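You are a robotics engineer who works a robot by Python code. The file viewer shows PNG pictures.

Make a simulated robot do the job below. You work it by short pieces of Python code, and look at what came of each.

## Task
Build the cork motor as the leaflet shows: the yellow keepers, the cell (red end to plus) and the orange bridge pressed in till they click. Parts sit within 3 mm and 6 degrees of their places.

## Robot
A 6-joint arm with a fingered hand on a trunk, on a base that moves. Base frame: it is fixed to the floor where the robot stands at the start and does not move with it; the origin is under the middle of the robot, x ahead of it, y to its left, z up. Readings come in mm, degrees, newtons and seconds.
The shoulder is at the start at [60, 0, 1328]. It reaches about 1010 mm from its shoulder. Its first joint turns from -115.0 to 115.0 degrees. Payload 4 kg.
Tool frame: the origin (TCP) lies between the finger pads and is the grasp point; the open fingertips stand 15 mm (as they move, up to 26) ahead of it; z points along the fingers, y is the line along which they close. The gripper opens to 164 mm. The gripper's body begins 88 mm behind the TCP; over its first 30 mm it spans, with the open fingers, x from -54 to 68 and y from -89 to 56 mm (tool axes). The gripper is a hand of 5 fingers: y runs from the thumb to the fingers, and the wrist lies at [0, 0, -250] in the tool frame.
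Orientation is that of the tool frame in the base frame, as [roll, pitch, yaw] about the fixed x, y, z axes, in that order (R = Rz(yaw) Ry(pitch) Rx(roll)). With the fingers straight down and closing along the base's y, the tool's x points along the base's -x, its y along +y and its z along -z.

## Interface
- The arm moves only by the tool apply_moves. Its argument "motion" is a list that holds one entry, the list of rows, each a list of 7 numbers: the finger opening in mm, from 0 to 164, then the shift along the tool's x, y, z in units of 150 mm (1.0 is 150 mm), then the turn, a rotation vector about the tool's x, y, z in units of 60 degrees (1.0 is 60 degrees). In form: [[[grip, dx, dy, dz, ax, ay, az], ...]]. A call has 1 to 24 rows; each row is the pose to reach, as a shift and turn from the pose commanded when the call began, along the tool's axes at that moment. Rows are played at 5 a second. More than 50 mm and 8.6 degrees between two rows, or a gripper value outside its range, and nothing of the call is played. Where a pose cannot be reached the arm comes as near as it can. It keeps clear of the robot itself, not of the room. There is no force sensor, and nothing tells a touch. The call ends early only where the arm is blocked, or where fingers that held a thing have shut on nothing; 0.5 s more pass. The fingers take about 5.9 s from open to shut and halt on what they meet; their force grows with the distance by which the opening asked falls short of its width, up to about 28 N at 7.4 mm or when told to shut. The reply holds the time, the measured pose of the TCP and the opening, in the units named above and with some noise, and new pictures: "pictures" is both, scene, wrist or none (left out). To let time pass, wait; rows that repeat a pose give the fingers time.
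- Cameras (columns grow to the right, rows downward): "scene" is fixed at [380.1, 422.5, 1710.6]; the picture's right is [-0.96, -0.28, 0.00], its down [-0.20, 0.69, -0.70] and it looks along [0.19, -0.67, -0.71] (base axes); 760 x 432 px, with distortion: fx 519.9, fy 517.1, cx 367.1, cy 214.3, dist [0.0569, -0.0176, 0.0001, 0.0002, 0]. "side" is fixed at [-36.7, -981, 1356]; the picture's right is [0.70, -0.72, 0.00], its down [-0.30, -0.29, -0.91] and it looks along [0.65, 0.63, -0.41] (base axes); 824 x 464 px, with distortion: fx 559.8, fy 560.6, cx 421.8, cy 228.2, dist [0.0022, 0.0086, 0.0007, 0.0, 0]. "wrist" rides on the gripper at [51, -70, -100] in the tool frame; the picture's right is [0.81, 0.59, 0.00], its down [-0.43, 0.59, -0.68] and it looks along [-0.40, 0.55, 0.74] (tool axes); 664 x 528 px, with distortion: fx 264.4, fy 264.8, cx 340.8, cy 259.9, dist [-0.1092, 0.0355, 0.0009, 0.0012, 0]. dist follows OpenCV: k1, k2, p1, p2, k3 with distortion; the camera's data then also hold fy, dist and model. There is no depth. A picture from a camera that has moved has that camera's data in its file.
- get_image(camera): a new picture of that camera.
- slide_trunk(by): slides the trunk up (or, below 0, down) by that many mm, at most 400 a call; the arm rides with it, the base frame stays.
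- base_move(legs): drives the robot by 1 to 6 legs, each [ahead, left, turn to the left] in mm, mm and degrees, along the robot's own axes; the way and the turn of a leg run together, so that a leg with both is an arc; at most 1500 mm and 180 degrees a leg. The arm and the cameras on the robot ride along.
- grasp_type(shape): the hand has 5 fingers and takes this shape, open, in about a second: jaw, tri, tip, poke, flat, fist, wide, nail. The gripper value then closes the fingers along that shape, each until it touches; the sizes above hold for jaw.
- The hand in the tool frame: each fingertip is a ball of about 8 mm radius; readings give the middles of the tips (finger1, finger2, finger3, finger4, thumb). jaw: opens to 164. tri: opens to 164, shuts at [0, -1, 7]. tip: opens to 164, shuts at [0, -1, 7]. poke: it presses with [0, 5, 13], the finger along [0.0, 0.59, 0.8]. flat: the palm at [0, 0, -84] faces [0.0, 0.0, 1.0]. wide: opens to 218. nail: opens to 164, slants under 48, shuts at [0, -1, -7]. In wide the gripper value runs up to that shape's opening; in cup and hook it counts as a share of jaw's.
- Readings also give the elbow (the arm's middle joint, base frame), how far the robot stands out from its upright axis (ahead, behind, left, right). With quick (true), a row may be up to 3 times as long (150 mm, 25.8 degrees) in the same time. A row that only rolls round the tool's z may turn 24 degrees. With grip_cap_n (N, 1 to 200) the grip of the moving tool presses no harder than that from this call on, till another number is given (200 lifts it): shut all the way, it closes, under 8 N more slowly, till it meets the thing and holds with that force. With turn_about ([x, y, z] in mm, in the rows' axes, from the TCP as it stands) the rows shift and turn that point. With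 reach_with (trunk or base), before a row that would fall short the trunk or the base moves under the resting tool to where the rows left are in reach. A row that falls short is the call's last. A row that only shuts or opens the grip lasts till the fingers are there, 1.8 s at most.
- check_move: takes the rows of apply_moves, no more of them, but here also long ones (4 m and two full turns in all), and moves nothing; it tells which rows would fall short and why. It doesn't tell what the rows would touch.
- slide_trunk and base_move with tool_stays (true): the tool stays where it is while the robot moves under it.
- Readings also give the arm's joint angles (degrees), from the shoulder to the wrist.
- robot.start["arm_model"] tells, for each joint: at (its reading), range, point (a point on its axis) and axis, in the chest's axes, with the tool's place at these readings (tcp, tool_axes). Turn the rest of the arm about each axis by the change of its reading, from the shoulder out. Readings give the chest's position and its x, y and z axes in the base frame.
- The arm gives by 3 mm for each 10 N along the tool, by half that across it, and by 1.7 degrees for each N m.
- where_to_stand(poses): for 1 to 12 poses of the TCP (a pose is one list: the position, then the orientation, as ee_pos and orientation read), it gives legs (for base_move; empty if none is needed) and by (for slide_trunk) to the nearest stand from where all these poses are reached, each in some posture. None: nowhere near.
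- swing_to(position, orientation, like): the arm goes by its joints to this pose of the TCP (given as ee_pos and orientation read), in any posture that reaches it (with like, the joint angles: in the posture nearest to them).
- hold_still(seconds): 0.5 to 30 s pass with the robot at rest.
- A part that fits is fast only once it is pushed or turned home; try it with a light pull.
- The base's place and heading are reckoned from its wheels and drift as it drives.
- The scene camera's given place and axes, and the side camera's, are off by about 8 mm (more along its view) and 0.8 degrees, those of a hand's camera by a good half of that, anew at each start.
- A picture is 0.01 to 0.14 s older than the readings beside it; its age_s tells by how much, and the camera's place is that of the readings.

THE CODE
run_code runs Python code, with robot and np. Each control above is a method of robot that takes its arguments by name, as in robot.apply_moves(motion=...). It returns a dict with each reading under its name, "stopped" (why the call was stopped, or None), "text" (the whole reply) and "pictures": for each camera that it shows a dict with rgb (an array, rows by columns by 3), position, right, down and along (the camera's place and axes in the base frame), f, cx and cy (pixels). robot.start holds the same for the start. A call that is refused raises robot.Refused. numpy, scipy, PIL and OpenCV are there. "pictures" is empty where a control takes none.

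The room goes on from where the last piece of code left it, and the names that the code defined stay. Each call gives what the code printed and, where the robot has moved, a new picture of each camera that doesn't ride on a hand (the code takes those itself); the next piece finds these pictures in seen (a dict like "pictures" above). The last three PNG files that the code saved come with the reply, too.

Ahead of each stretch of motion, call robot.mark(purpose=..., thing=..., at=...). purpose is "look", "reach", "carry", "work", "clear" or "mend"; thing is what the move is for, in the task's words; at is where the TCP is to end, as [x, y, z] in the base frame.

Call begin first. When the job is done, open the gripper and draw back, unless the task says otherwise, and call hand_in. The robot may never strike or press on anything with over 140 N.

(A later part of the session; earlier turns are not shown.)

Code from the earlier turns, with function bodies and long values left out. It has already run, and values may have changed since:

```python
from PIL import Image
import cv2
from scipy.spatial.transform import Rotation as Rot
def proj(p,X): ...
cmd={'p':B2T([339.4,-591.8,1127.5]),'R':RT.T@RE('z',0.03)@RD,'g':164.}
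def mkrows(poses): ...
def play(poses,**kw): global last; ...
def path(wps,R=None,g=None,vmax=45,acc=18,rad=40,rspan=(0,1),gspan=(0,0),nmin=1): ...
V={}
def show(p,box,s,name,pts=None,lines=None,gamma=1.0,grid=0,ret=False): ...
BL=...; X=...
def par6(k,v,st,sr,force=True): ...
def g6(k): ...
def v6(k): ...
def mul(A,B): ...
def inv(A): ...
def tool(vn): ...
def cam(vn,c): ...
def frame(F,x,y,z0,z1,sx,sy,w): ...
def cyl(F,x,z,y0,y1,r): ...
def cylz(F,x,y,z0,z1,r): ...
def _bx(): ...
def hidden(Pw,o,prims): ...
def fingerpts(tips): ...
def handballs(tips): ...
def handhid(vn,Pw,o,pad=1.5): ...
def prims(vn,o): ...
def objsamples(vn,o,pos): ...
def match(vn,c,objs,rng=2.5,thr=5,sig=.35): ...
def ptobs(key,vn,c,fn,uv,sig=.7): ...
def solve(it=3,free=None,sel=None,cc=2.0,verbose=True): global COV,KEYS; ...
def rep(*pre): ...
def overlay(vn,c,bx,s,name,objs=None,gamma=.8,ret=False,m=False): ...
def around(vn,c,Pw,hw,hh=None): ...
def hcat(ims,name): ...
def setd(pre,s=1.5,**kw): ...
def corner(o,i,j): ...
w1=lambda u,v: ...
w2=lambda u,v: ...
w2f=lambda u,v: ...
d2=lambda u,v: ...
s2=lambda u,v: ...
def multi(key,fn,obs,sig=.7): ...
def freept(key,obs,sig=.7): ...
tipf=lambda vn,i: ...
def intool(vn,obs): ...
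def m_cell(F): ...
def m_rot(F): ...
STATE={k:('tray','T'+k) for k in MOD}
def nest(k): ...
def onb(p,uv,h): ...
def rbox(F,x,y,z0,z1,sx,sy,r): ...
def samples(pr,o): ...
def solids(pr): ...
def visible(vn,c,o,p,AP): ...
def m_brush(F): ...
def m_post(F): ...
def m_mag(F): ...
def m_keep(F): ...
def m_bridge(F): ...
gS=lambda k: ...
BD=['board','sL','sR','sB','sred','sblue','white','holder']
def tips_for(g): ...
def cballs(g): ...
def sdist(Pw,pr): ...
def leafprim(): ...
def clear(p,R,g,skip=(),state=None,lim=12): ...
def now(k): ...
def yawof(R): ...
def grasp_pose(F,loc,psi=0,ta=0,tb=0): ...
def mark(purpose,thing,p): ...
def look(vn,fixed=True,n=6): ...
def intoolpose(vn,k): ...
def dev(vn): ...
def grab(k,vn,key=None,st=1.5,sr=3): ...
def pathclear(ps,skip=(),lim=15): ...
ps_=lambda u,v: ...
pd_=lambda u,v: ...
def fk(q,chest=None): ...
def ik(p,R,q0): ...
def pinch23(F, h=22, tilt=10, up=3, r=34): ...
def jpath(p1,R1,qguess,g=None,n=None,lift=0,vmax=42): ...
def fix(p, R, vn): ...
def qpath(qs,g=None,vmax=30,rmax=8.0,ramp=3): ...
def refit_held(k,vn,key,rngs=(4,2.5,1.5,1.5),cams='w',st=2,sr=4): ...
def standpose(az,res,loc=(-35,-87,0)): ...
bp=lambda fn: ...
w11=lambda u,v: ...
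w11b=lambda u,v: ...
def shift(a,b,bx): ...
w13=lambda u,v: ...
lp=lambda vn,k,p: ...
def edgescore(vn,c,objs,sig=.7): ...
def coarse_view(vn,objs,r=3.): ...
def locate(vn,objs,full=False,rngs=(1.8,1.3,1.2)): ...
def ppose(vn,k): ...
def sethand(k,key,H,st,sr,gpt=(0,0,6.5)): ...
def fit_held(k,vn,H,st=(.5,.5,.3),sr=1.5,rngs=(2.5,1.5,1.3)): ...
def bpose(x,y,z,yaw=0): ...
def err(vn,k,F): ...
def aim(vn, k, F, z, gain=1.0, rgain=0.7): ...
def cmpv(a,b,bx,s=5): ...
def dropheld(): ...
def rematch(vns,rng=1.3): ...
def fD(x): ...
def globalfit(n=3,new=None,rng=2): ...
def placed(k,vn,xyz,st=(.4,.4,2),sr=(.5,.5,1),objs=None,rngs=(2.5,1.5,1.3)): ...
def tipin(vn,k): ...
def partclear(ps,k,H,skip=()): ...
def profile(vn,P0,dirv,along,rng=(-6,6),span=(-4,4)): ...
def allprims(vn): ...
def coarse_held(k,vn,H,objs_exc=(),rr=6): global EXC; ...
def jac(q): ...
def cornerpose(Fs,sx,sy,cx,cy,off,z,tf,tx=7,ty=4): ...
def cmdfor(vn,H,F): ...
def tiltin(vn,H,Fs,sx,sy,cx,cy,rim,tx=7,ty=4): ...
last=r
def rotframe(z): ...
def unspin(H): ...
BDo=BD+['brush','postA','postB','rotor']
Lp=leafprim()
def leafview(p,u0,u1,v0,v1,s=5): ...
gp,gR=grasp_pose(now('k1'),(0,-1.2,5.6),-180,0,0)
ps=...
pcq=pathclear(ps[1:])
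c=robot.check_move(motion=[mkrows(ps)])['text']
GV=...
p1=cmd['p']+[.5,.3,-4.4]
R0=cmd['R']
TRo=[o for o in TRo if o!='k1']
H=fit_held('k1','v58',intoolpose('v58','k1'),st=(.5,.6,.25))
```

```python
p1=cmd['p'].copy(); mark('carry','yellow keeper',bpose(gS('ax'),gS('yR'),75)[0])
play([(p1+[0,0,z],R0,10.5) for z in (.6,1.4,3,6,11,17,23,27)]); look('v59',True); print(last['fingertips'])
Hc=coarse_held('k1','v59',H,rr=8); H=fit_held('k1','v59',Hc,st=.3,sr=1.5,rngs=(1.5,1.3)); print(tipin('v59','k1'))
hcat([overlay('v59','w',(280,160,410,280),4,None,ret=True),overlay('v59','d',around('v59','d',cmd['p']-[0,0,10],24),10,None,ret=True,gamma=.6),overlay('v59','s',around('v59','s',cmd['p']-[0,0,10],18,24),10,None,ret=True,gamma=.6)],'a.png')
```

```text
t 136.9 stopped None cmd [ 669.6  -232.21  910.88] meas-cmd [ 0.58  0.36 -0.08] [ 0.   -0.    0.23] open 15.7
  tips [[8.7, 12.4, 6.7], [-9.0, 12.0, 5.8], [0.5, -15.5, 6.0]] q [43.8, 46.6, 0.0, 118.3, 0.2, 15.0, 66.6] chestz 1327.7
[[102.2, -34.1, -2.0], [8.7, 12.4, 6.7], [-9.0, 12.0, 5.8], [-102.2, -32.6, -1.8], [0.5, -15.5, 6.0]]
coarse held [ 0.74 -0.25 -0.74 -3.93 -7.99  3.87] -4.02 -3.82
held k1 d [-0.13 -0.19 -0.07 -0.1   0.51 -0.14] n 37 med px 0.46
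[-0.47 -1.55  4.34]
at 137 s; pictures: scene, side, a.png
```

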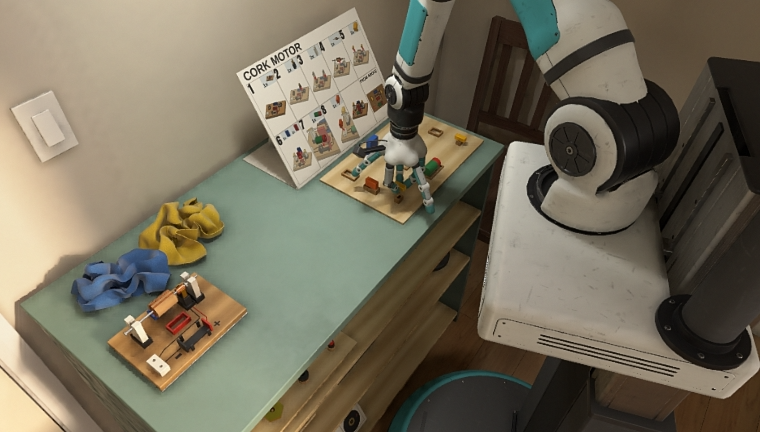

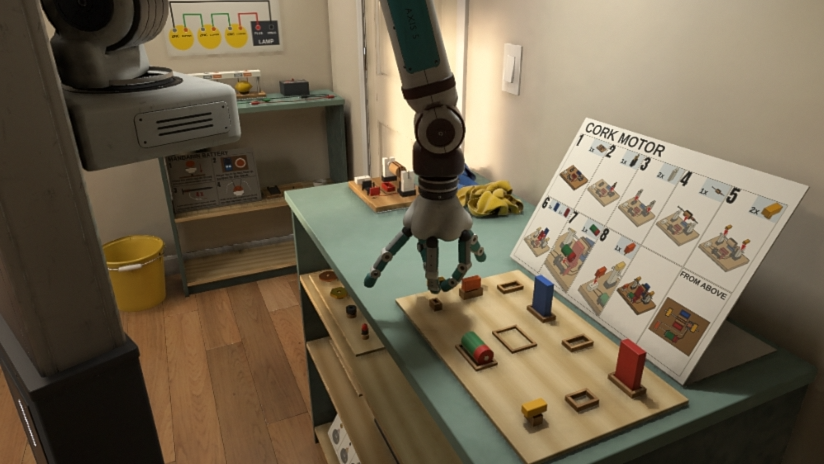

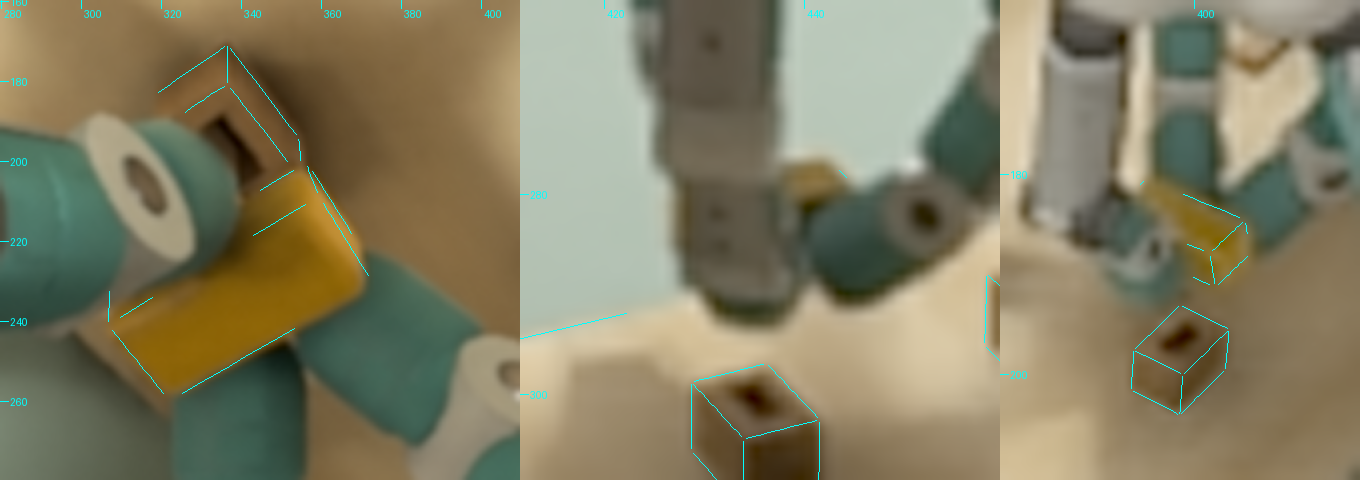

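```python
def havg(A,B): return (A[0]+B[0])/2,Rot.from_matrix([A[1],B[1]]).mean().as_matrix()
Hn=mul(inv(tool('v58')),mul(g6('tray'),g6('Tk1'))); H=havg(Hn,intoolpose('v58','k1')); sethand('k1','Hk1',H,1,1)
def topof(k): return mul(now(k),(np.array([0,0,62.]),np.eye(3)))
Fs=topof('postA'); pT,RT_=mul(Fs,inv(H)); ph=pT+[-.5,-.5,17]
ps=path([cmd['p']+[0,0,35],ph+[0,0,14],ph],RT_,vmax=44,acc=8,rad=[(30,60),(70,12)],rspan=(.1,.6)); print(len(ps),pathclear(ps,('k1',)),partclear(ps,'k1',H))
mark('carry','yellow keeper',pT); play(ps); look('v60',True); locate('v60',BDo); print(err('v60','k1',Fs))
H2=fit_held('k1','v60',H,st=.3,sr=1.5); print(err('v60','k1',Fs))
hcat([overlay('v60','w',(280,140,410,280),4.5,None,ret=True),cmpv('v58','v60',(290,170,390,280),3),overlay('v60','d',around('v60','d',cmd['p']-[0,0,20],20,26),11,None,ret=True,gamma=.8)],'a.png')
```

```text
18 {'postA': (14.3, (2, 2), 17)} {'postA': (17.0, 17)}
t 141.0 stopped None cmd [832.06 239.45 958.9 ] meas-cmd [0.02 0.64 0.4 ] [ 0.03 -0.05  0.24] open 14.8
  tips [[8.8, 12.8, 7.0], [-9.1, 12.2, 7.3], [0.5, -15.5, 6.0]] q [-8.2, 58.0, 0.0, 79.2, 0.5, 41.3, 117.6] chestz 1327.7
v60 coarse [-0.  0. -0.] n 620 med px 0.3 t [ 0.3   0.18  0.85 -0.14  0.02 -0.03] dev [ 0.02  1.7   0.78 -0.15 -0.04  0.14]
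[-0.41  1.21 17.78 -0.15 -0.04  0.14]
held k1 d [-0.17  0.39  0.    2.18  0.42  2.05] n 56 med px 0.34
[-0.5   1.02 17.82  2.06 -0.42 -1.88]
at 141 s; pictures: scene, side, a.png
```

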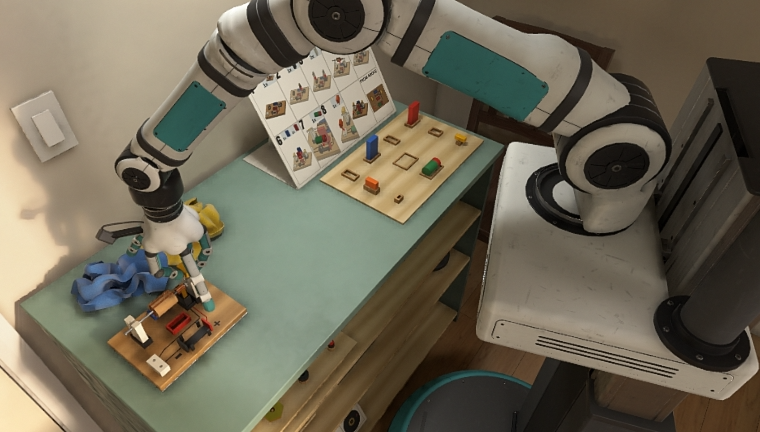

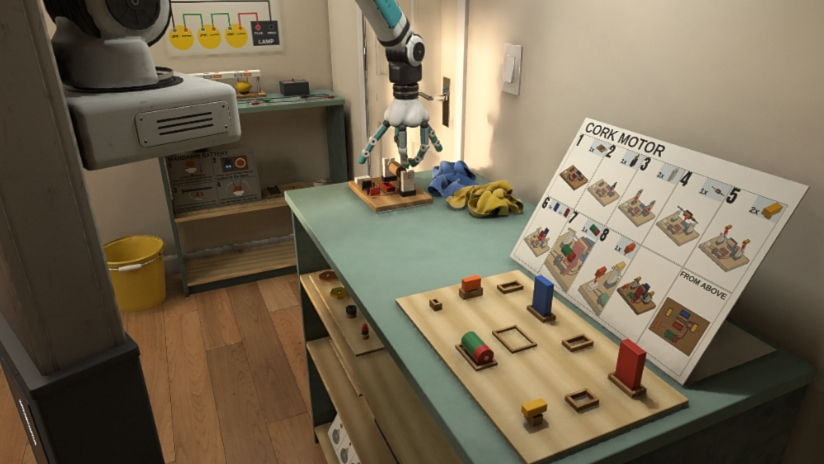

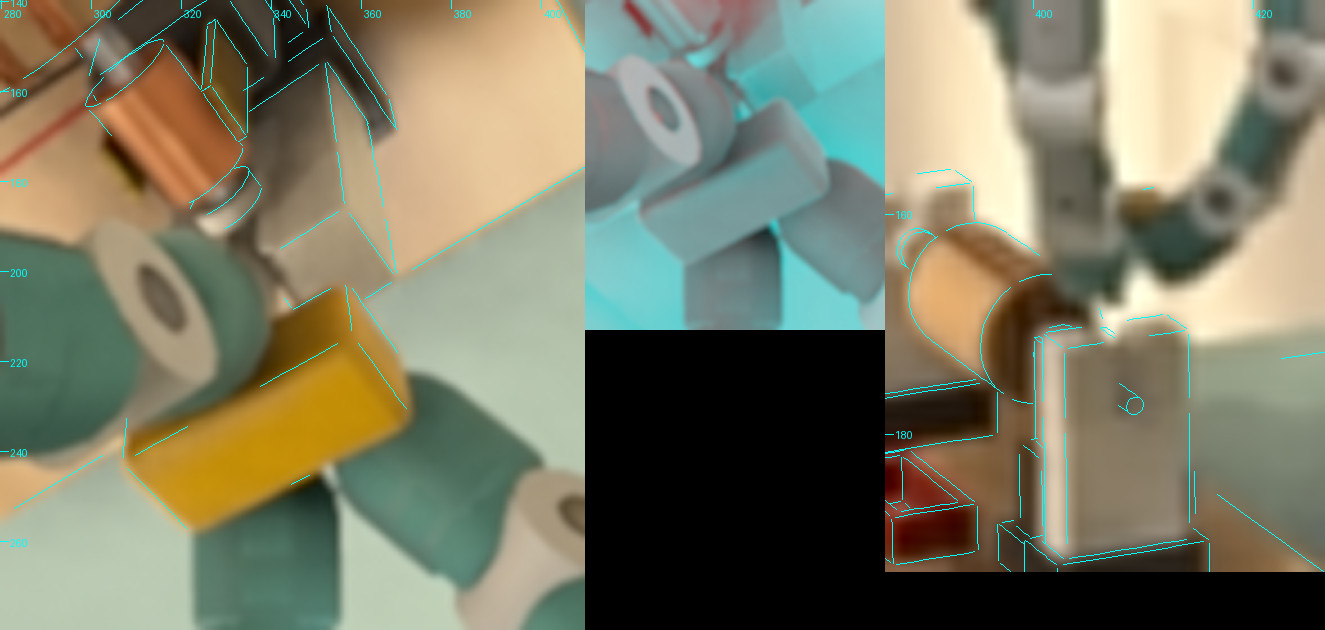

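```python
H=havg(H,H2); sethand('k1','Hk1b',H,1,1); V['v60']['state']=dict(STATE)
pc,Rc=aim('v60','k1',Fs,15,rgain=.8)
play([(pc-[0,0,z],Rc,10.5) for z in (0,3,6,8.5,10.5)]); look('v61',False); locate('v61',BDo); print(err('v61','k1',Fs))
H2=fit_held('k1','v61',H,st=(.3,.3,.6),sr=1.5); print(err('v61','k1',Fs))
hcat([overlay('v61','w',(280,140,410,280),4.5,None,ret=True),cmpv('v60','v61',(290,170,390,280),4)],'a.png')
```

```text
t 142.9 stopped None cmd [832.57 238.5  945.61] meas-cmd [-0.63 -0.06 -0.81] [ 0.1  -0.05 -0.06] open 16.0
  tips [[7.6, 11.6, 6.4], [-9.1, 12.2, 7.3], [0.5, -15.5, 6.0]] q [-8.3, 59.7, 0.0, 78.2, -0.4, 41.1, 117.9] chestz 1327.7
v61 coarse [-0.13 -0.18  0.2 ] n 586 med px 0.3 t [ 0.01  0.06  0.73 -0.13  0.01  0.07] dev [-0.63  0.75  0.22 -0.07 -0.03 -0.02]
[-0.69 -0.96  3.94  0.27 -0.04 -0.34]
held k1 d [-0.28 -0.17 -0.22 -0.04  0.72  1.28] n 56 med px 0.31
[-0.89 -0.8   4.16  0.26 -0.76 -1.61]
at 143 s; pictures: scene, side, a.png
```

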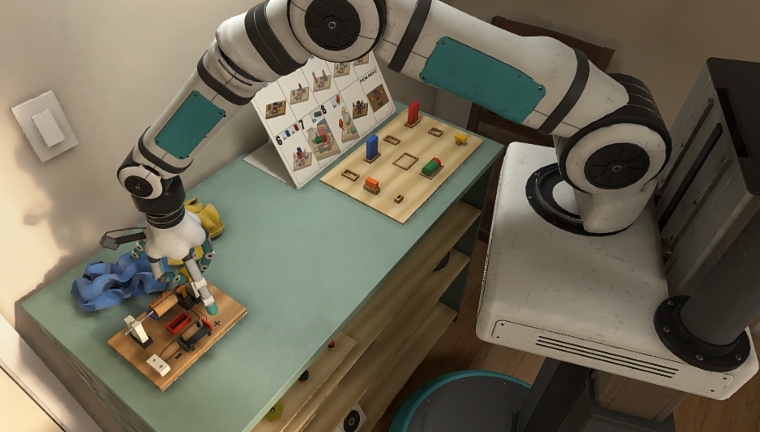

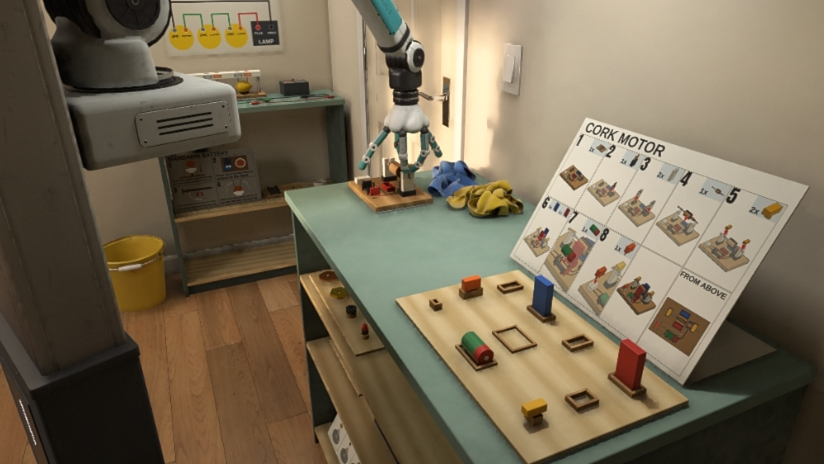

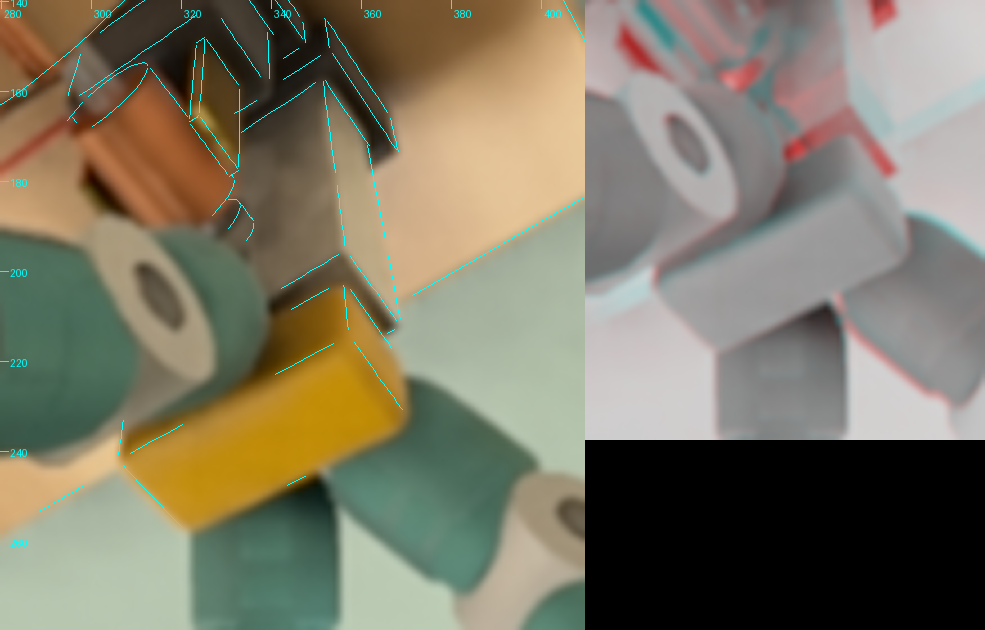

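```python
H=havg(H,H2); sethand('k1','Hk1c',H,1,1); V['v61']['state']=dict(STATE)
pc,Rc=aim('v61','k1',Fs,3.3,gain=.85,rgain=.8)
play([(pc-[0,0,z],Rc,10.5) for z in (0,1.6,3.2)]); look('v62',False); locate('v62',BDo); print(err('v62','k1',Fs))
H2=fit_held('k1','v62',H,st=(.3,.3,1),sr=2,rngs=(3.5,2.5,1.5)); print(err('v62','k1',Fs))
hcat([overlay('v62','w',(280,140,410,280),4.5,None,ret=True),cmpv('v61','v62',(290,170,390,280),4)],'a.png')
```

```text
t 143.8 stopped None cmd [833.32 239.28 941.67] meas-cmd [-0.01  0.61  1.33] [ 0.01 -0.07  0.05] open 14.7
  tips [[8.5, 11.6, 6.8], [-9.1, 12.2, 7.3], [0.5, -15.5, 6.0]] q [-8.4, 60.7, 0.0, 76.9, -0.6, 41.9, 117.2] chestz 1327.8
v62 coarse [ 0.63  0.38 -0.6 ] n 587 med px 0.3 t [ 0.84  0.38  0.51 -0.17 -0.12  0.  ] dev [-0.14  1.16  0.86 -0.25 -0.18  0.  ]
[ 0.39  0.23  0.74 -0.12 -0.22 -0.17]
held k1 d [ 0.38 -0.34 -1.18 -1.05 -0.8   0.16] n 62 med px 0.27
[ 0.69  0.5   1.89 -1.21  0.54 -0.34]
at 144 s; pictures: scene, side, a.png
```

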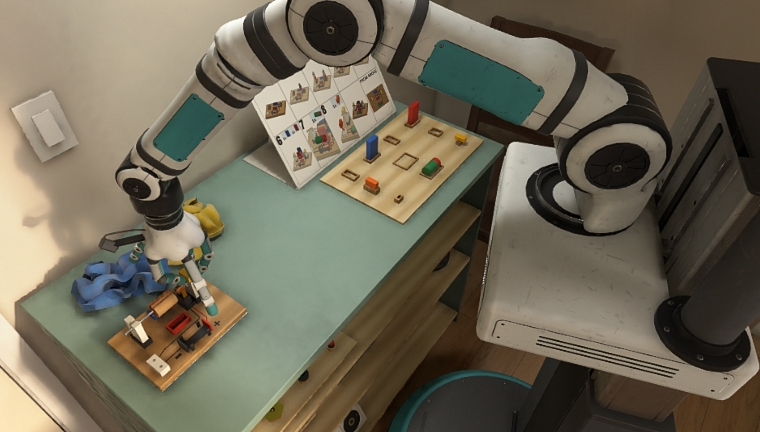

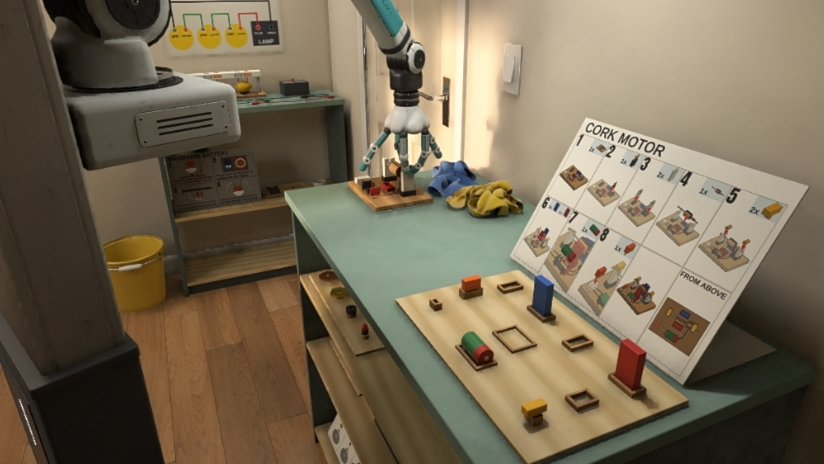

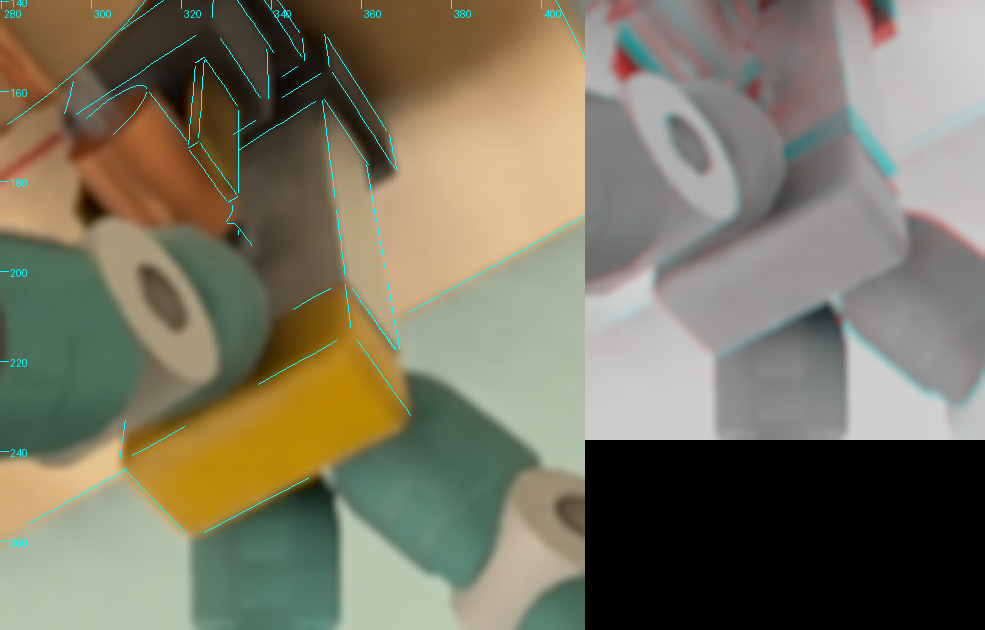

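```python
p1=cmd['p']+[-.2,-.1,0]; R0=cmd['R']; mark('work','yellow keeper',p1-[0,0,2.4])
play([(p1-[0,0,z],R0,10.5) for z in (1.2,2.4)]); sethand('k1','Hk1d',H,1,1); look('v63',False); locate('v63',BDo); print(err('v63','k1',Fs))
play([(cmd['p']+[0,0,0],R0,25)])
placed('k1','v64',(X['BpostA.x'],X['BpostA.y'],63),st=(.2,1,2),sr=(1.5,1,1.5))
hcat([overlay('v64','w',(280,150,410,280),4.5,None,ret=True),cmpv('v62','v63',(290,170,390,280),4)],'a.png')
```

```text
t 144.5 stopped None cmd [833.12 239.18 939.27] meas-cmd [-0.54 -0.19  0.63] [ 0.01 -0.17  0.05] open 14.6
  tips [[8.5, 11.6, 6.8], [-8.4, 11.5, 7.1], [0.5, -15.5, 6.0]] q [-8.3, 60.9, 0.0, 76.8, -0.6, 41.8, 117.2] chestz 1327.8
v63 coarse [1.18 0.19 0.9 ] n 570 med px 0.3 t [ 1.23  0.36  1.43 -0.24 -0.13 -0.  ] dev [ 0.17  0.88  1.84 -0.26 -0.26  0.01]
[ 0.51 -0.15 -0.68 -0.13 -0.3  -0.16]
t 146.0 stopped None cmd [833.12 239.18 939.27] meas-cmd [0.94 0.99 0.53] [ 0.01 -0.07  0.05] open 25.9
  tips [[12.0, 16.5, 7.2], [-11.5, 16.5, 5.9], [-0.3, -19.9, 6.5]] q [-8.3, 61.0, 0.0, 76.9, -0.6, 41.7, 117.2] chestz 1327.7
v64 coarse [ 0.25 -0.17  0.01] n 558 med px 0.3 t [ 0.09  0.1   0.07 -0.21 -0.17  0.02] dev [ 0.33  0.76  0.57 -0.26 -0.2   0.  ]
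Bk1 x=26.33(0.13) y=-59.66(0.19) z=62.95(0.26) rx=-3.37(0.48) ry=0.65(0.50) rz=0.65(0.33)
at 146 s; pictures: scene, side, a.png
```

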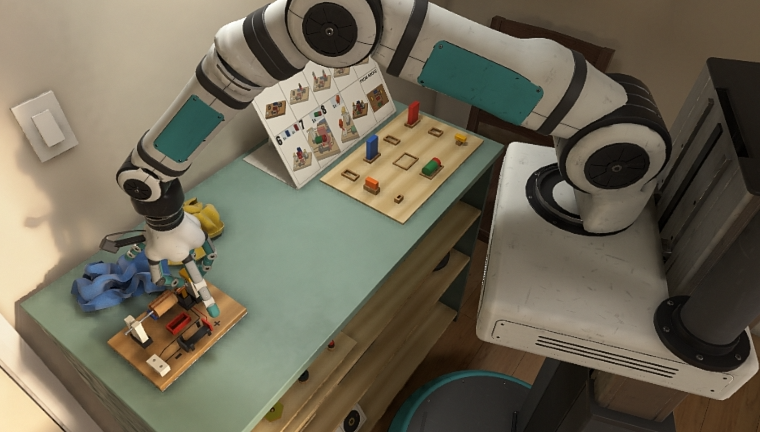

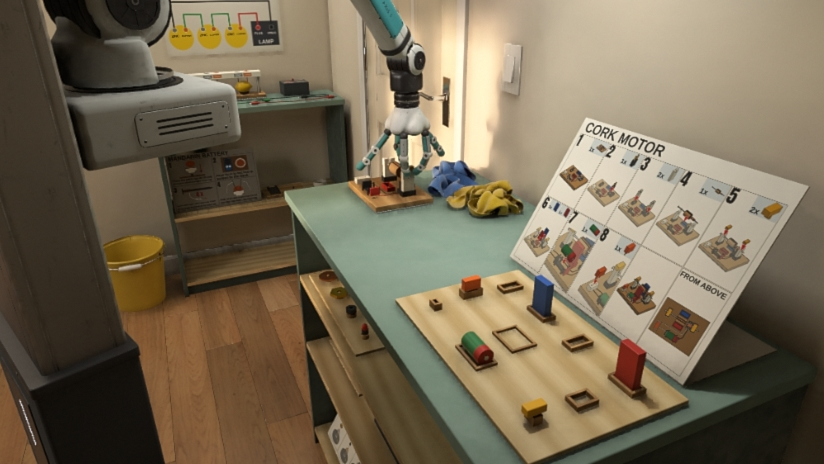

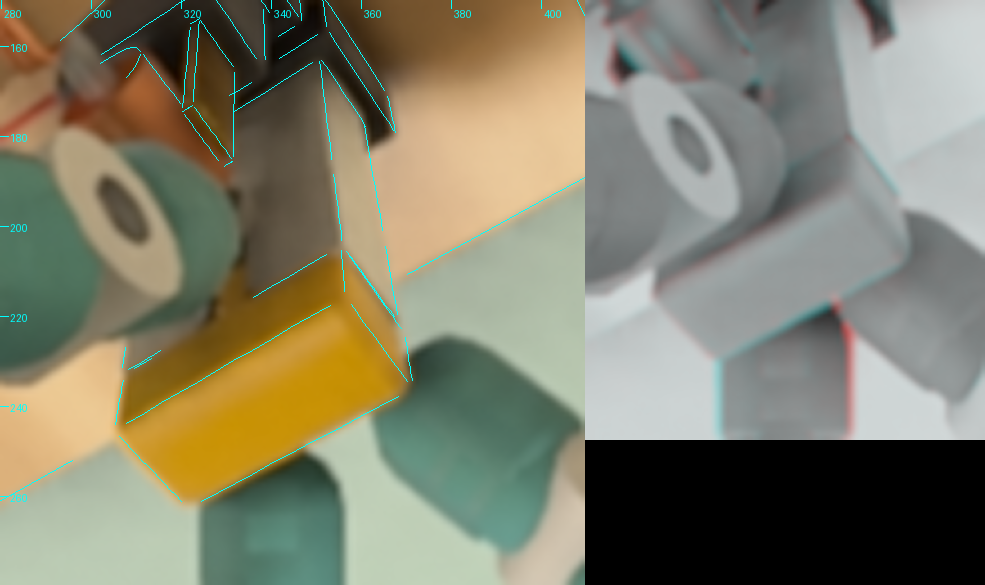

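```python
print(tipin('v64','k1'))
p1=cmd['p']+[-.2,-.3,3.3]; mark('work','yellow keeper',p1-[0,0,7])
play([(p1,R0,22),(p1,R0,9),(p1,R0,9)],grip_cap_n=9); look('v65',False); locate('v65',BDo); print(tipin('v65','k1'))
play([(p1-[0,0,z],R0,9) for z in (1.5,3,4.5)]); look('v66',False); locate('v66',BDo); print(tipin('v66','k1'))
hcat([overlay('v65','w',(280,150,410,280),4,None,ret=True),overlay('v66','w',(280,150,410,280),4,None,ret=True)],'a.png')
```

```text
[ 0.25 -1.12  2.38]
t 147.7 stopped None cmd [832.92 238.88 942.57] meas-cmd [-1.12 -0.08 -1.17] [ 0.01 -0.17 -0.05] open 13.8
  tips [[7.8, 10.4, 5.8], [-8.0, 11.6, 6.0], [-0.7, -14.1, 6.2]] q [-8.3, 60.5, 0.0, 77.2, -0.6, 41.7, 117.1] chestz 1327.7
v65 coarse [ 0.62 -0.15 -0.19] n 573 med px 0.29 t [ 1.06  0.07  0.78 -0.24  0.1   0.06] dev [ 0.33  0.27 -0.23 -0.28 -0.02 -0.01]
[ 0.   -2.05  4.83]
t 148.7 stopped None cmd [832.92 238.88 938.07] meas-cmd [1.19 0.88 2.43] [ 0.01 -0.17  0.05] open 13.9
  tips [[7.8, 10.4, 5.8], [-8.0, 11.6, 6.0], [-0.7, -14.1, 6.2]] q [-8.3, 60.9, 0.0, 76.8, -0.6, 41.8, 117.2] chestz 1327.8
v66 coarse [-0.63 -0.38  0.6 ] n 588 med px 0.29 t [-0.69 -0.32  0.7  -0.1  -0.11 -0.04] dev [ 0.49  0.75  3.05 -0.1  -0.23 -0.02]
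[ 0.2  -1.48  3.65]
at 149 s; pictures: scene, side, a.png
```

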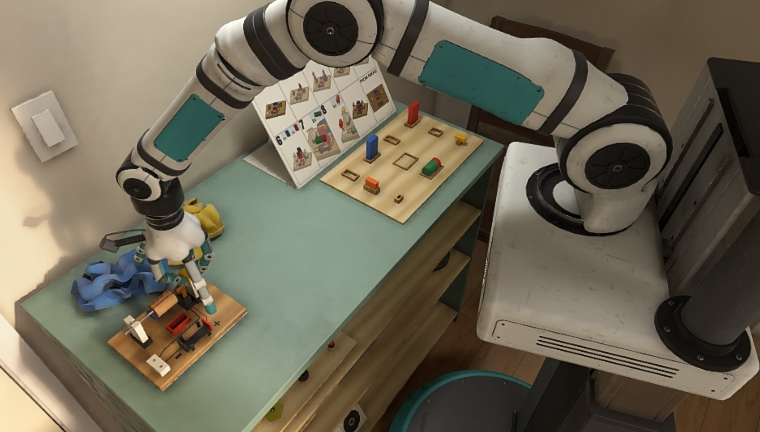

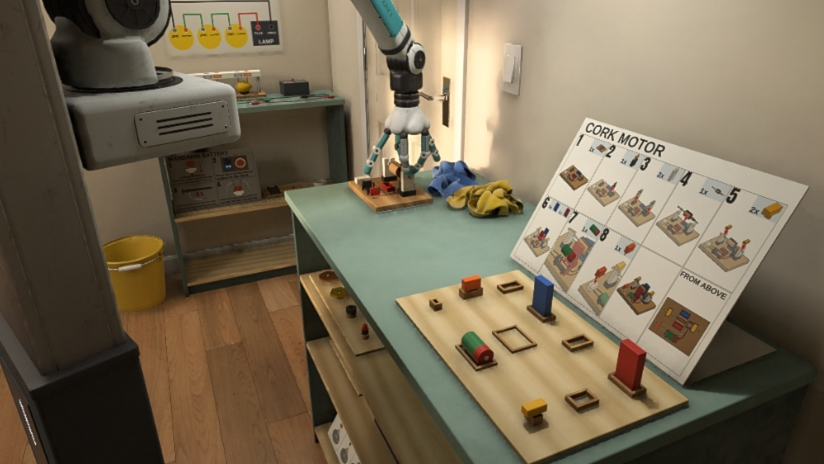

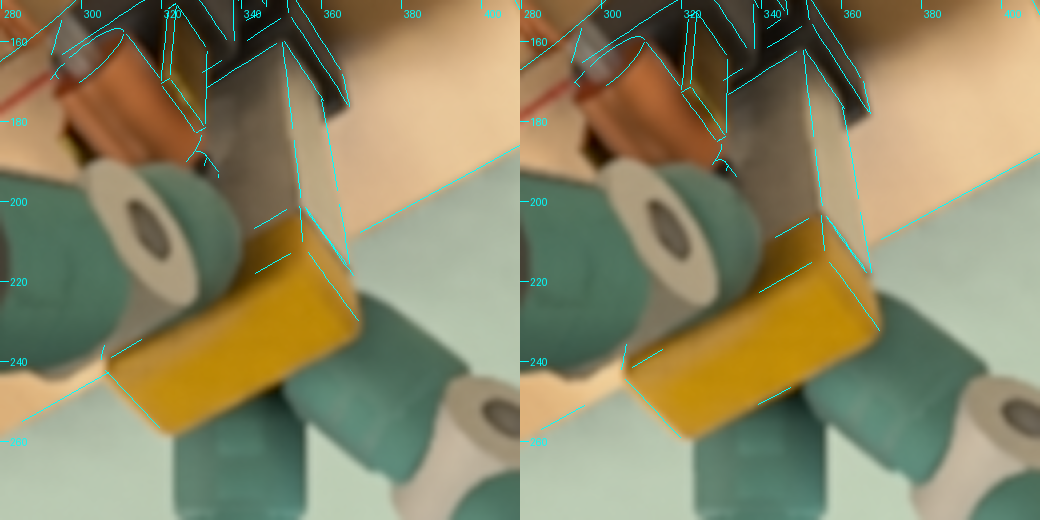

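```python
play([(p1-[0,0,z],R0,9) for z in (6,7.5,9)]); look('v67',False); locate('v67',BD+['brush']); print(tipin('v67','k1'))
play([(p1-[0,0,z],R0,9) for z in (6,3,1,-.5,-2)]); look('v68',True); locate('v68',BD+['brush']); print(tipin('v68','k1'))
hcat([overlay('v67','w',(280,140,400,280),5,None,ret=True),overlay('v68','w',(280,140,400,280),5,None,ret=True)],'a.png')
```

```text
t 149.6 stopped None cmd [832.92 238.88 933.57] meas-cmd [ 0.18 -0.13  5.63] [ 0.11 -0.27 -0.04] open 15.1
  tips [[7.2, 10.4, 5.8], [-8.0, 11.6, 6.0], [-0.7, -14.1, 6.2]] q [-8.3, 61.2, 0.0, 76.6, -0.6, 41.5, 117.1] chestz 1328.7
v67 coarse [0.31 1.03 0.68] n 454 med px 0.23 t [ 0.22  1.03  0.12  0.07 -0.07  0.01] dev [ 0.6   1.03  5.62  0.09 -0.35 -0.02]
[ 0.34 -1.07  1.73]
t 150.9 stopped None cmd [832.92 238.88 944.57] meas-cmd [-1.1   0.15 -1.47] [ 0.01 -0.17 -0.15] open 14.9
  tips [[7.5, 10.8, 6.4], [-8.0, 11.6, 6.0], [-0.7, -14.1, 6.2]] q [-8.3, 60.2, 0.0, 77.5, -0.6, 41.7, 117.1] chestz 1327.3
v68 coarse [1.81 0.03 0.71] n 463 med px 0.3 t [ 1.67  0.05 -0.09  0.08  0.04  0.08] dev [ 0.01 -0.13 -0.73  0.07 -0.06 -0.04]
[-0.33 -2.48  6.31]
at 151 s; pictures: scene, side, a.png
```

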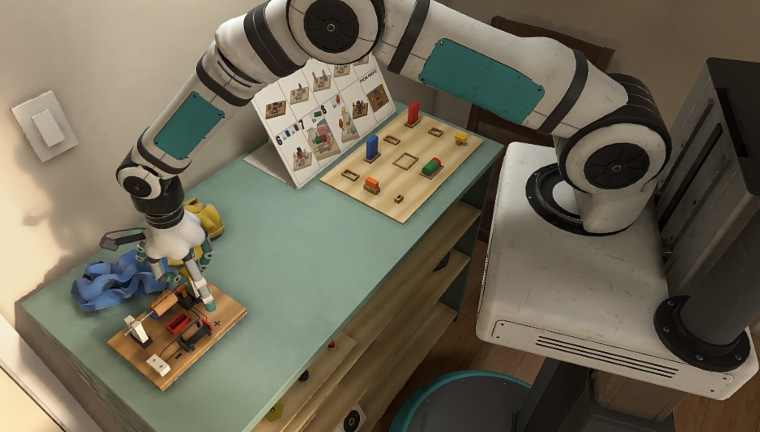

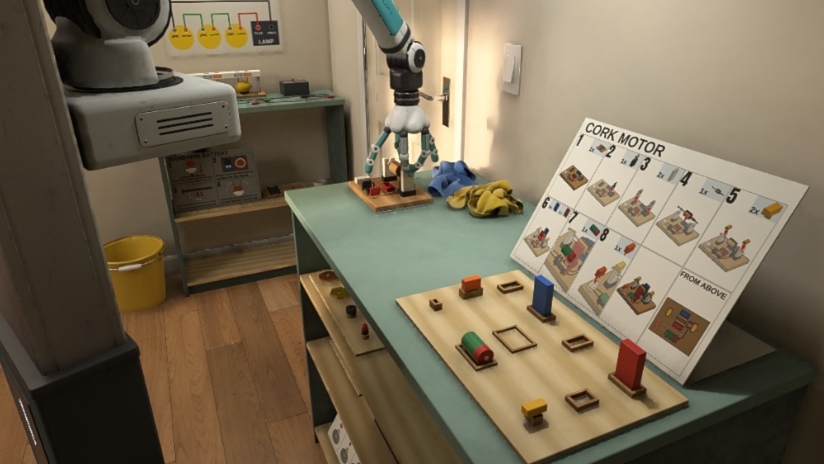

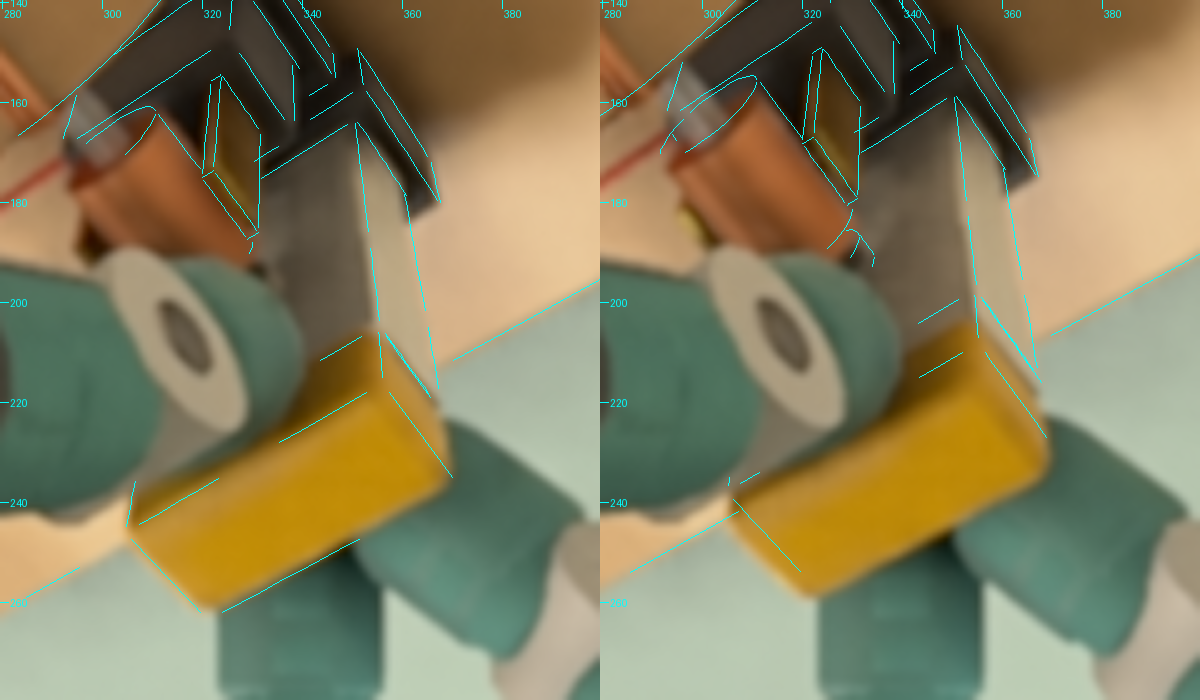

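```python
def probe(k,vn,st,sr,rngs=(4,3,2,1.5,1.3),z0=0):
    key='P'+k+vn; x=v6('B'+k); x[2]+=z0; par6(key,x,st,sr); V[vn]['state'][k]=('board',key)
    for rng in rngs: match(vn,'w',[k],rng); solve(2,free=lambda q:q.startswith(key+'.'),sel=lambda b:b[0]==vn,verbose=False)
    print(vn,k,v6(key)-v6('B'+k)); BL.pop((vn,'w',k),None)
for vn in('v64','v67','v68'): probe('rotor',vn,(.3,.3,2),(2,0,.3))
bx=(305,150,385,235)
hcat([show(V[k]['w'],bx,5,None,ret=True,gamma=.65) for k in('v61','v65','v68')],'a.png')
hcat([show(V[k]['d'],(392,160,420,200),12,None,ret=True,grid=5) for k in('v60','v68')],'b.png')
```

```text
v64 rotor [ 0.19 -0.05  0.02  0.52  0.    0.41]
v67 rotor [ 0.15 -0.18 -0.13  0.53  0.    0.41]
v68 rotor [ 0.02 -0.59  1.75 -1.65  0.    0.34]
at 151 s; pictures: a.png, b.png
```

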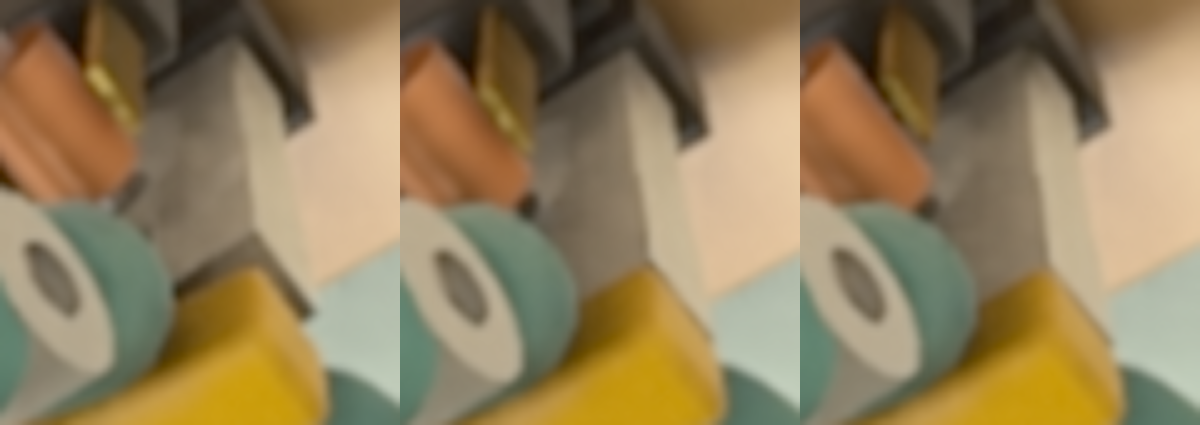

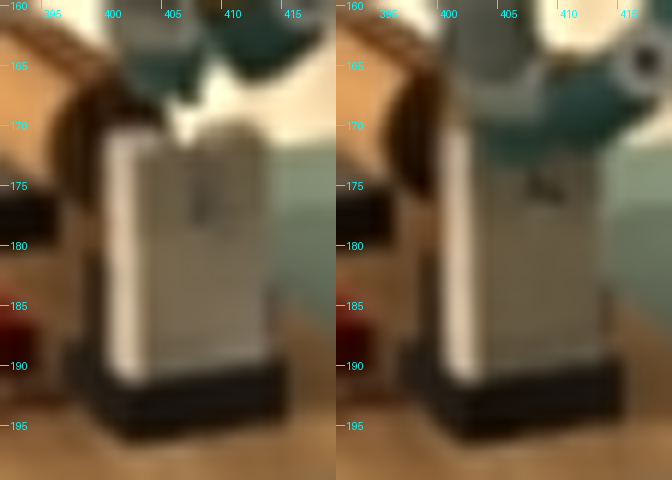

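```python
p2=cmd['p'].copy()
play([(p2+[0,.4,-2.3],R0,9),(p2+[0,.5,-4.8],R0,9)]); mark('clear','yellow keeper',cmd['p']); play([(cmd['p'],R0,28)],grip_cap_n=3)
placed('k1','v69',(X['BpostA.x'],X['BpostA.y'],62.6),st=(.3,1,1),sr=(.5,.5,1),objs=BD+['brush']); probe('rotor','v69',(.3,.3,2),(2,0,.3))
gp,gR=grasp_pose(now('k2'),(0,-1.2,6.6),-180,0,0); print(gp,clear(gp,gR,28,lim=20))
ps=path([cmd['p']+[0,0,40],gp+[0,0,75],gp+[0,0,3]],gR,g=28,vmax=48,acc=10,rad=[(28,50),(90,50)],rspan=(.1,.75))
pcq=pathclear(ps[1:]); print(len(ps),pcq); c=robot.check_move(motion=[mkrows(ps)])['text']; print(c[:30])
im0=overlay('v69','w',(280,150,410,280),4,None,ret=True)
if c.startswith('every') and min([x[0] for x in pcq.values()]+[99])>3 and X['Bk1.z']<63.6:
    mark('reach','yellow keeper',gp); play(ps); look('v70',False); locate('v70',TRo+['table']); print(tipin('v70','k2'))
    hcat([im0,overlay('v70','w',(270,130,430,280),4,None,ret=True)],'a.png')
else: im0.save('a.png')
```

```text
t 151.6 stopped None cmd [832.92 239.38 939.77] meas-cmd [0.01 0.69 1.23] [ 0.01 -0.17 -0.15] open 14.2
  tips [[7.5, 10.8, 6.4], [-8.0, 11.6, 6.0], [-0.7, -14.1, 6.2]] q [-8.3, 60.8, 0.0, 77.1, -0.6, 41.6, 117.1] chestz 1327.4
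t 153.1 stopped None cmd [832.92 239.38 939.77] meas-cmd [-0.04 -0.92  0.63] [ 0.01 -0.07  0.05] open 27.6
  tips [[14.0, 17.6, 7.0], [-13.8, 17.0, 6.9], [-0.2, -22.4, 7.0]] q [-8.3, 60.8, 0.0, 77.0, -0.6, 41.6, 117.2] chestz 1327.3
v69 coarse [ 0.13  0.71 -0.62] n 447 med px 0.22 t [ 0.2   0.5   0.05  0.03 -0.09 -0.03] dev [ 0.06 -0.05  0.35 -0.06 -0.16 -0.04]
Bk1 x=26.49(0.11) y=-59.15(0.14) z=63.20(0.21) rx=-1.99(0.30) ry=0.47(0.33) rz=1.26(0.24)
v69 rotor [-0.02 -0.4  -0.25  0.6   0.    0.19]
[ 661.16 -512.54  885.61] [('k2', 3.6, (1, 2)), ('tray', 12.0, (1, 2)), ('nk2', 4.7, (2, 2)), ('table', 19.7, (2, 2))]
23 {'k1': (7.7, (4, 2), 0), 'k2': (3.6, (1, 2), 21), 'nk2': (6.6, (2, 2), 21), 'tray': (15.0, (1, 2), 21)}
every row is in reach
fingerti
t 158.7 stopped None cmd [ 661.16 -512.54  888.61] meas-cmd [ 1.4   0.21 -2.61] [ 0.3  -0.    0.34] open 27.6
  tips [[14.0, 17.6, 7.0], [-13.8, 17.0, 6.9], [-0.2, -22.4, 7.0]] q [69.8, 63.2, 0.0, 82.7, 0.4, 34.3, 40.1] chestz 1326.1
v70 coarse [ 0.36 -0.53  0.21] n 230 med px 0.31 t [ 0.42 -0.6   0.61  0.09  0.16 -0.16] dev [ 1.38  0.08 -0.96  0.38  0.17  0.07]
[ 1.36 -1.07  9.14]
at 159 s; pictures: scene, side, a.png
```

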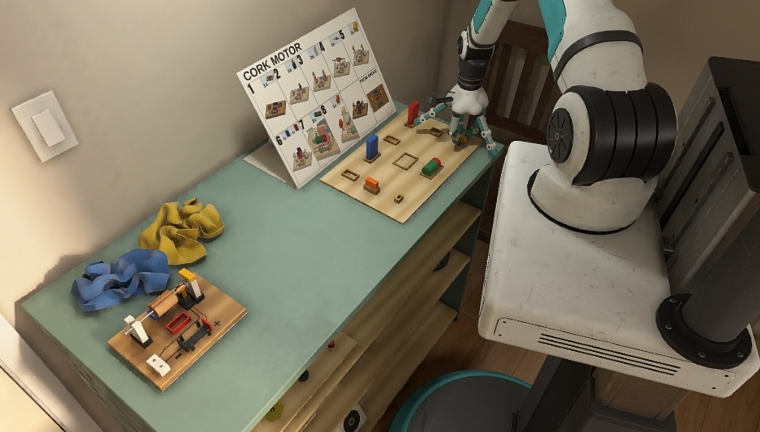

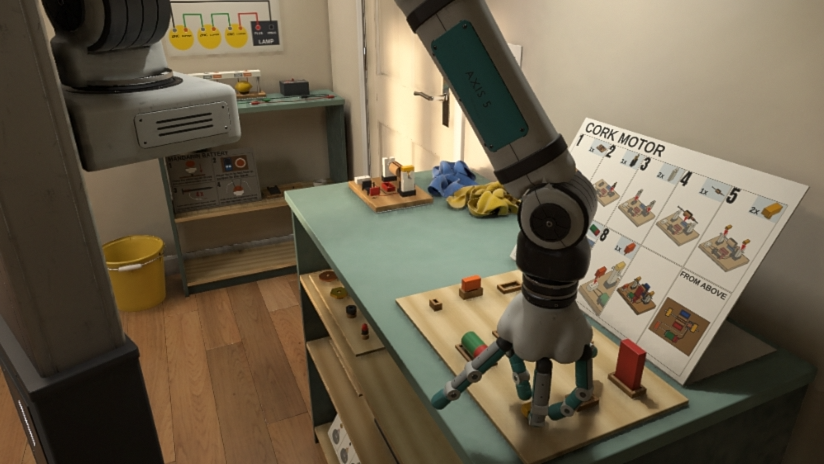

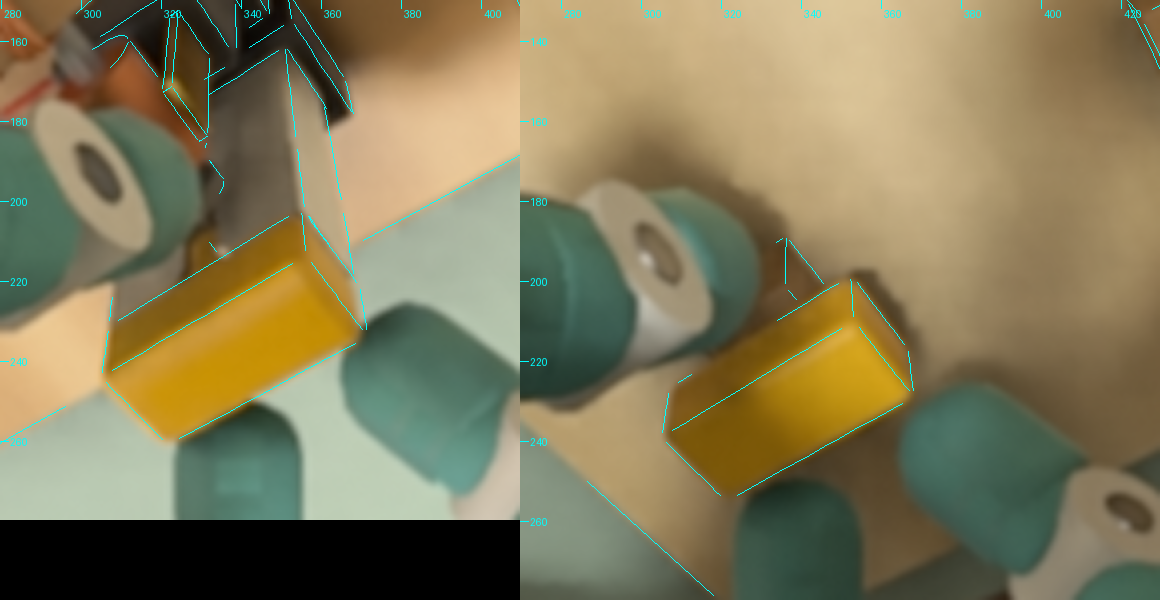

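```python
import inspect
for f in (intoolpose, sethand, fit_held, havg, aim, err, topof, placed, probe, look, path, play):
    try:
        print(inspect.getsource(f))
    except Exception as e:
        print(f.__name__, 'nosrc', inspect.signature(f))
```

```text
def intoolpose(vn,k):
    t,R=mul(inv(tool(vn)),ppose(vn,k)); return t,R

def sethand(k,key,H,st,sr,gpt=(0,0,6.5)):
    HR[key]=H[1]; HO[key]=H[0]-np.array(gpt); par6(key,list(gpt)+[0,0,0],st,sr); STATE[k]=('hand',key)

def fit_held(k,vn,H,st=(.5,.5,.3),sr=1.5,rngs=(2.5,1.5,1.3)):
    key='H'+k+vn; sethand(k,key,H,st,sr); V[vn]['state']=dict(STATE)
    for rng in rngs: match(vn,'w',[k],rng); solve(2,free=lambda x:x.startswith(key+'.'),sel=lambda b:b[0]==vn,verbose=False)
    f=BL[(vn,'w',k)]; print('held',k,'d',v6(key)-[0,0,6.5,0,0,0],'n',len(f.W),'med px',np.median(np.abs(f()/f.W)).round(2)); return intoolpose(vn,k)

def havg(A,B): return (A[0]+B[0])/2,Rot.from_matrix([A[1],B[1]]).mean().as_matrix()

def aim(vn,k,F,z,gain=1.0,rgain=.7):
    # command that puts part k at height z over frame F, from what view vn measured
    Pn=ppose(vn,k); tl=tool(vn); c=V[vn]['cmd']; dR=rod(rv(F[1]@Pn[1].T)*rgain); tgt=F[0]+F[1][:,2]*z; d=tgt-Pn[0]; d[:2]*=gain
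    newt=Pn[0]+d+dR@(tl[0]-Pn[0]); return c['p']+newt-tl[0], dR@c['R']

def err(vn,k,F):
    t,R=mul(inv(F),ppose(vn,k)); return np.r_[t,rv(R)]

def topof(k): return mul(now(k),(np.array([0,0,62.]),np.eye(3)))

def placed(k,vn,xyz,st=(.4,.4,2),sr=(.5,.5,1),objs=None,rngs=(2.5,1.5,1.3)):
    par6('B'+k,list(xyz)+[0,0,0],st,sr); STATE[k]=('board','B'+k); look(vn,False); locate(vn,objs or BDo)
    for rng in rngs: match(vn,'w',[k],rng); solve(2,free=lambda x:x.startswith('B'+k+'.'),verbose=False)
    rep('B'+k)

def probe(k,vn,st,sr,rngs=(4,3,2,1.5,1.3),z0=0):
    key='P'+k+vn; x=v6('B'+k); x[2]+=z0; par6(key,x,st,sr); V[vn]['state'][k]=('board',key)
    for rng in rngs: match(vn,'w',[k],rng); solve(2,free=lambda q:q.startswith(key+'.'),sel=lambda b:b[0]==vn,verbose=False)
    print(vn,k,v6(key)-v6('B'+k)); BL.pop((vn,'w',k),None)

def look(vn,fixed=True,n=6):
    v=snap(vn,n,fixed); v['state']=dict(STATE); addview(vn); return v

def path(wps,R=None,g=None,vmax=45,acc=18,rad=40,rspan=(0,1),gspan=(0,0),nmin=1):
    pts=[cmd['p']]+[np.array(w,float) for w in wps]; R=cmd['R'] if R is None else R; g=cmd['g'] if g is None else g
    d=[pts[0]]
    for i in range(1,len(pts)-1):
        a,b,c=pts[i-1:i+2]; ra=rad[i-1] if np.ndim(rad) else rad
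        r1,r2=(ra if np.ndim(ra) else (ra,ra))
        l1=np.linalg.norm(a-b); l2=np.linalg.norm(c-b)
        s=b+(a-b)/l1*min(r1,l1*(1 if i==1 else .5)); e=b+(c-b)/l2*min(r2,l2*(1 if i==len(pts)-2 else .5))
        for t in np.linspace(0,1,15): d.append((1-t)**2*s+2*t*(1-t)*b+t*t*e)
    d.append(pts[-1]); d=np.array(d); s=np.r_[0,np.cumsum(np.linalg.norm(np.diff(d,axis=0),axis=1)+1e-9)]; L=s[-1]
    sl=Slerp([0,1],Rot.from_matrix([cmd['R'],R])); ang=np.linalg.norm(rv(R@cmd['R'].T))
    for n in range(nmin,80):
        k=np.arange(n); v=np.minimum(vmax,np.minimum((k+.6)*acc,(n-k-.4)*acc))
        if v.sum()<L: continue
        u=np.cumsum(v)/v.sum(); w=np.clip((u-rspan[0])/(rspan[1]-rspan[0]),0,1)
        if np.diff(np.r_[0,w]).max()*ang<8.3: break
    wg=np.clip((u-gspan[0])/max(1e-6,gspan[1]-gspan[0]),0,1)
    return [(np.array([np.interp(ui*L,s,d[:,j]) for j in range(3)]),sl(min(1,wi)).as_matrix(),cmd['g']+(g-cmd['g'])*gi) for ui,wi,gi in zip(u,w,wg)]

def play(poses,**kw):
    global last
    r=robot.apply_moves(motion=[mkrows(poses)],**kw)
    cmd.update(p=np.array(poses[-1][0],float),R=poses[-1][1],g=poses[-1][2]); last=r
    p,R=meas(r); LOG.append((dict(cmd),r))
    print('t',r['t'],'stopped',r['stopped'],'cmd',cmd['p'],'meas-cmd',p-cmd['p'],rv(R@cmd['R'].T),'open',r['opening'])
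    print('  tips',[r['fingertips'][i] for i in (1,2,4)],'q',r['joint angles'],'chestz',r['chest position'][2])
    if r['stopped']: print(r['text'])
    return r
at 159 s; pictures: none, as the robot has not moved
```

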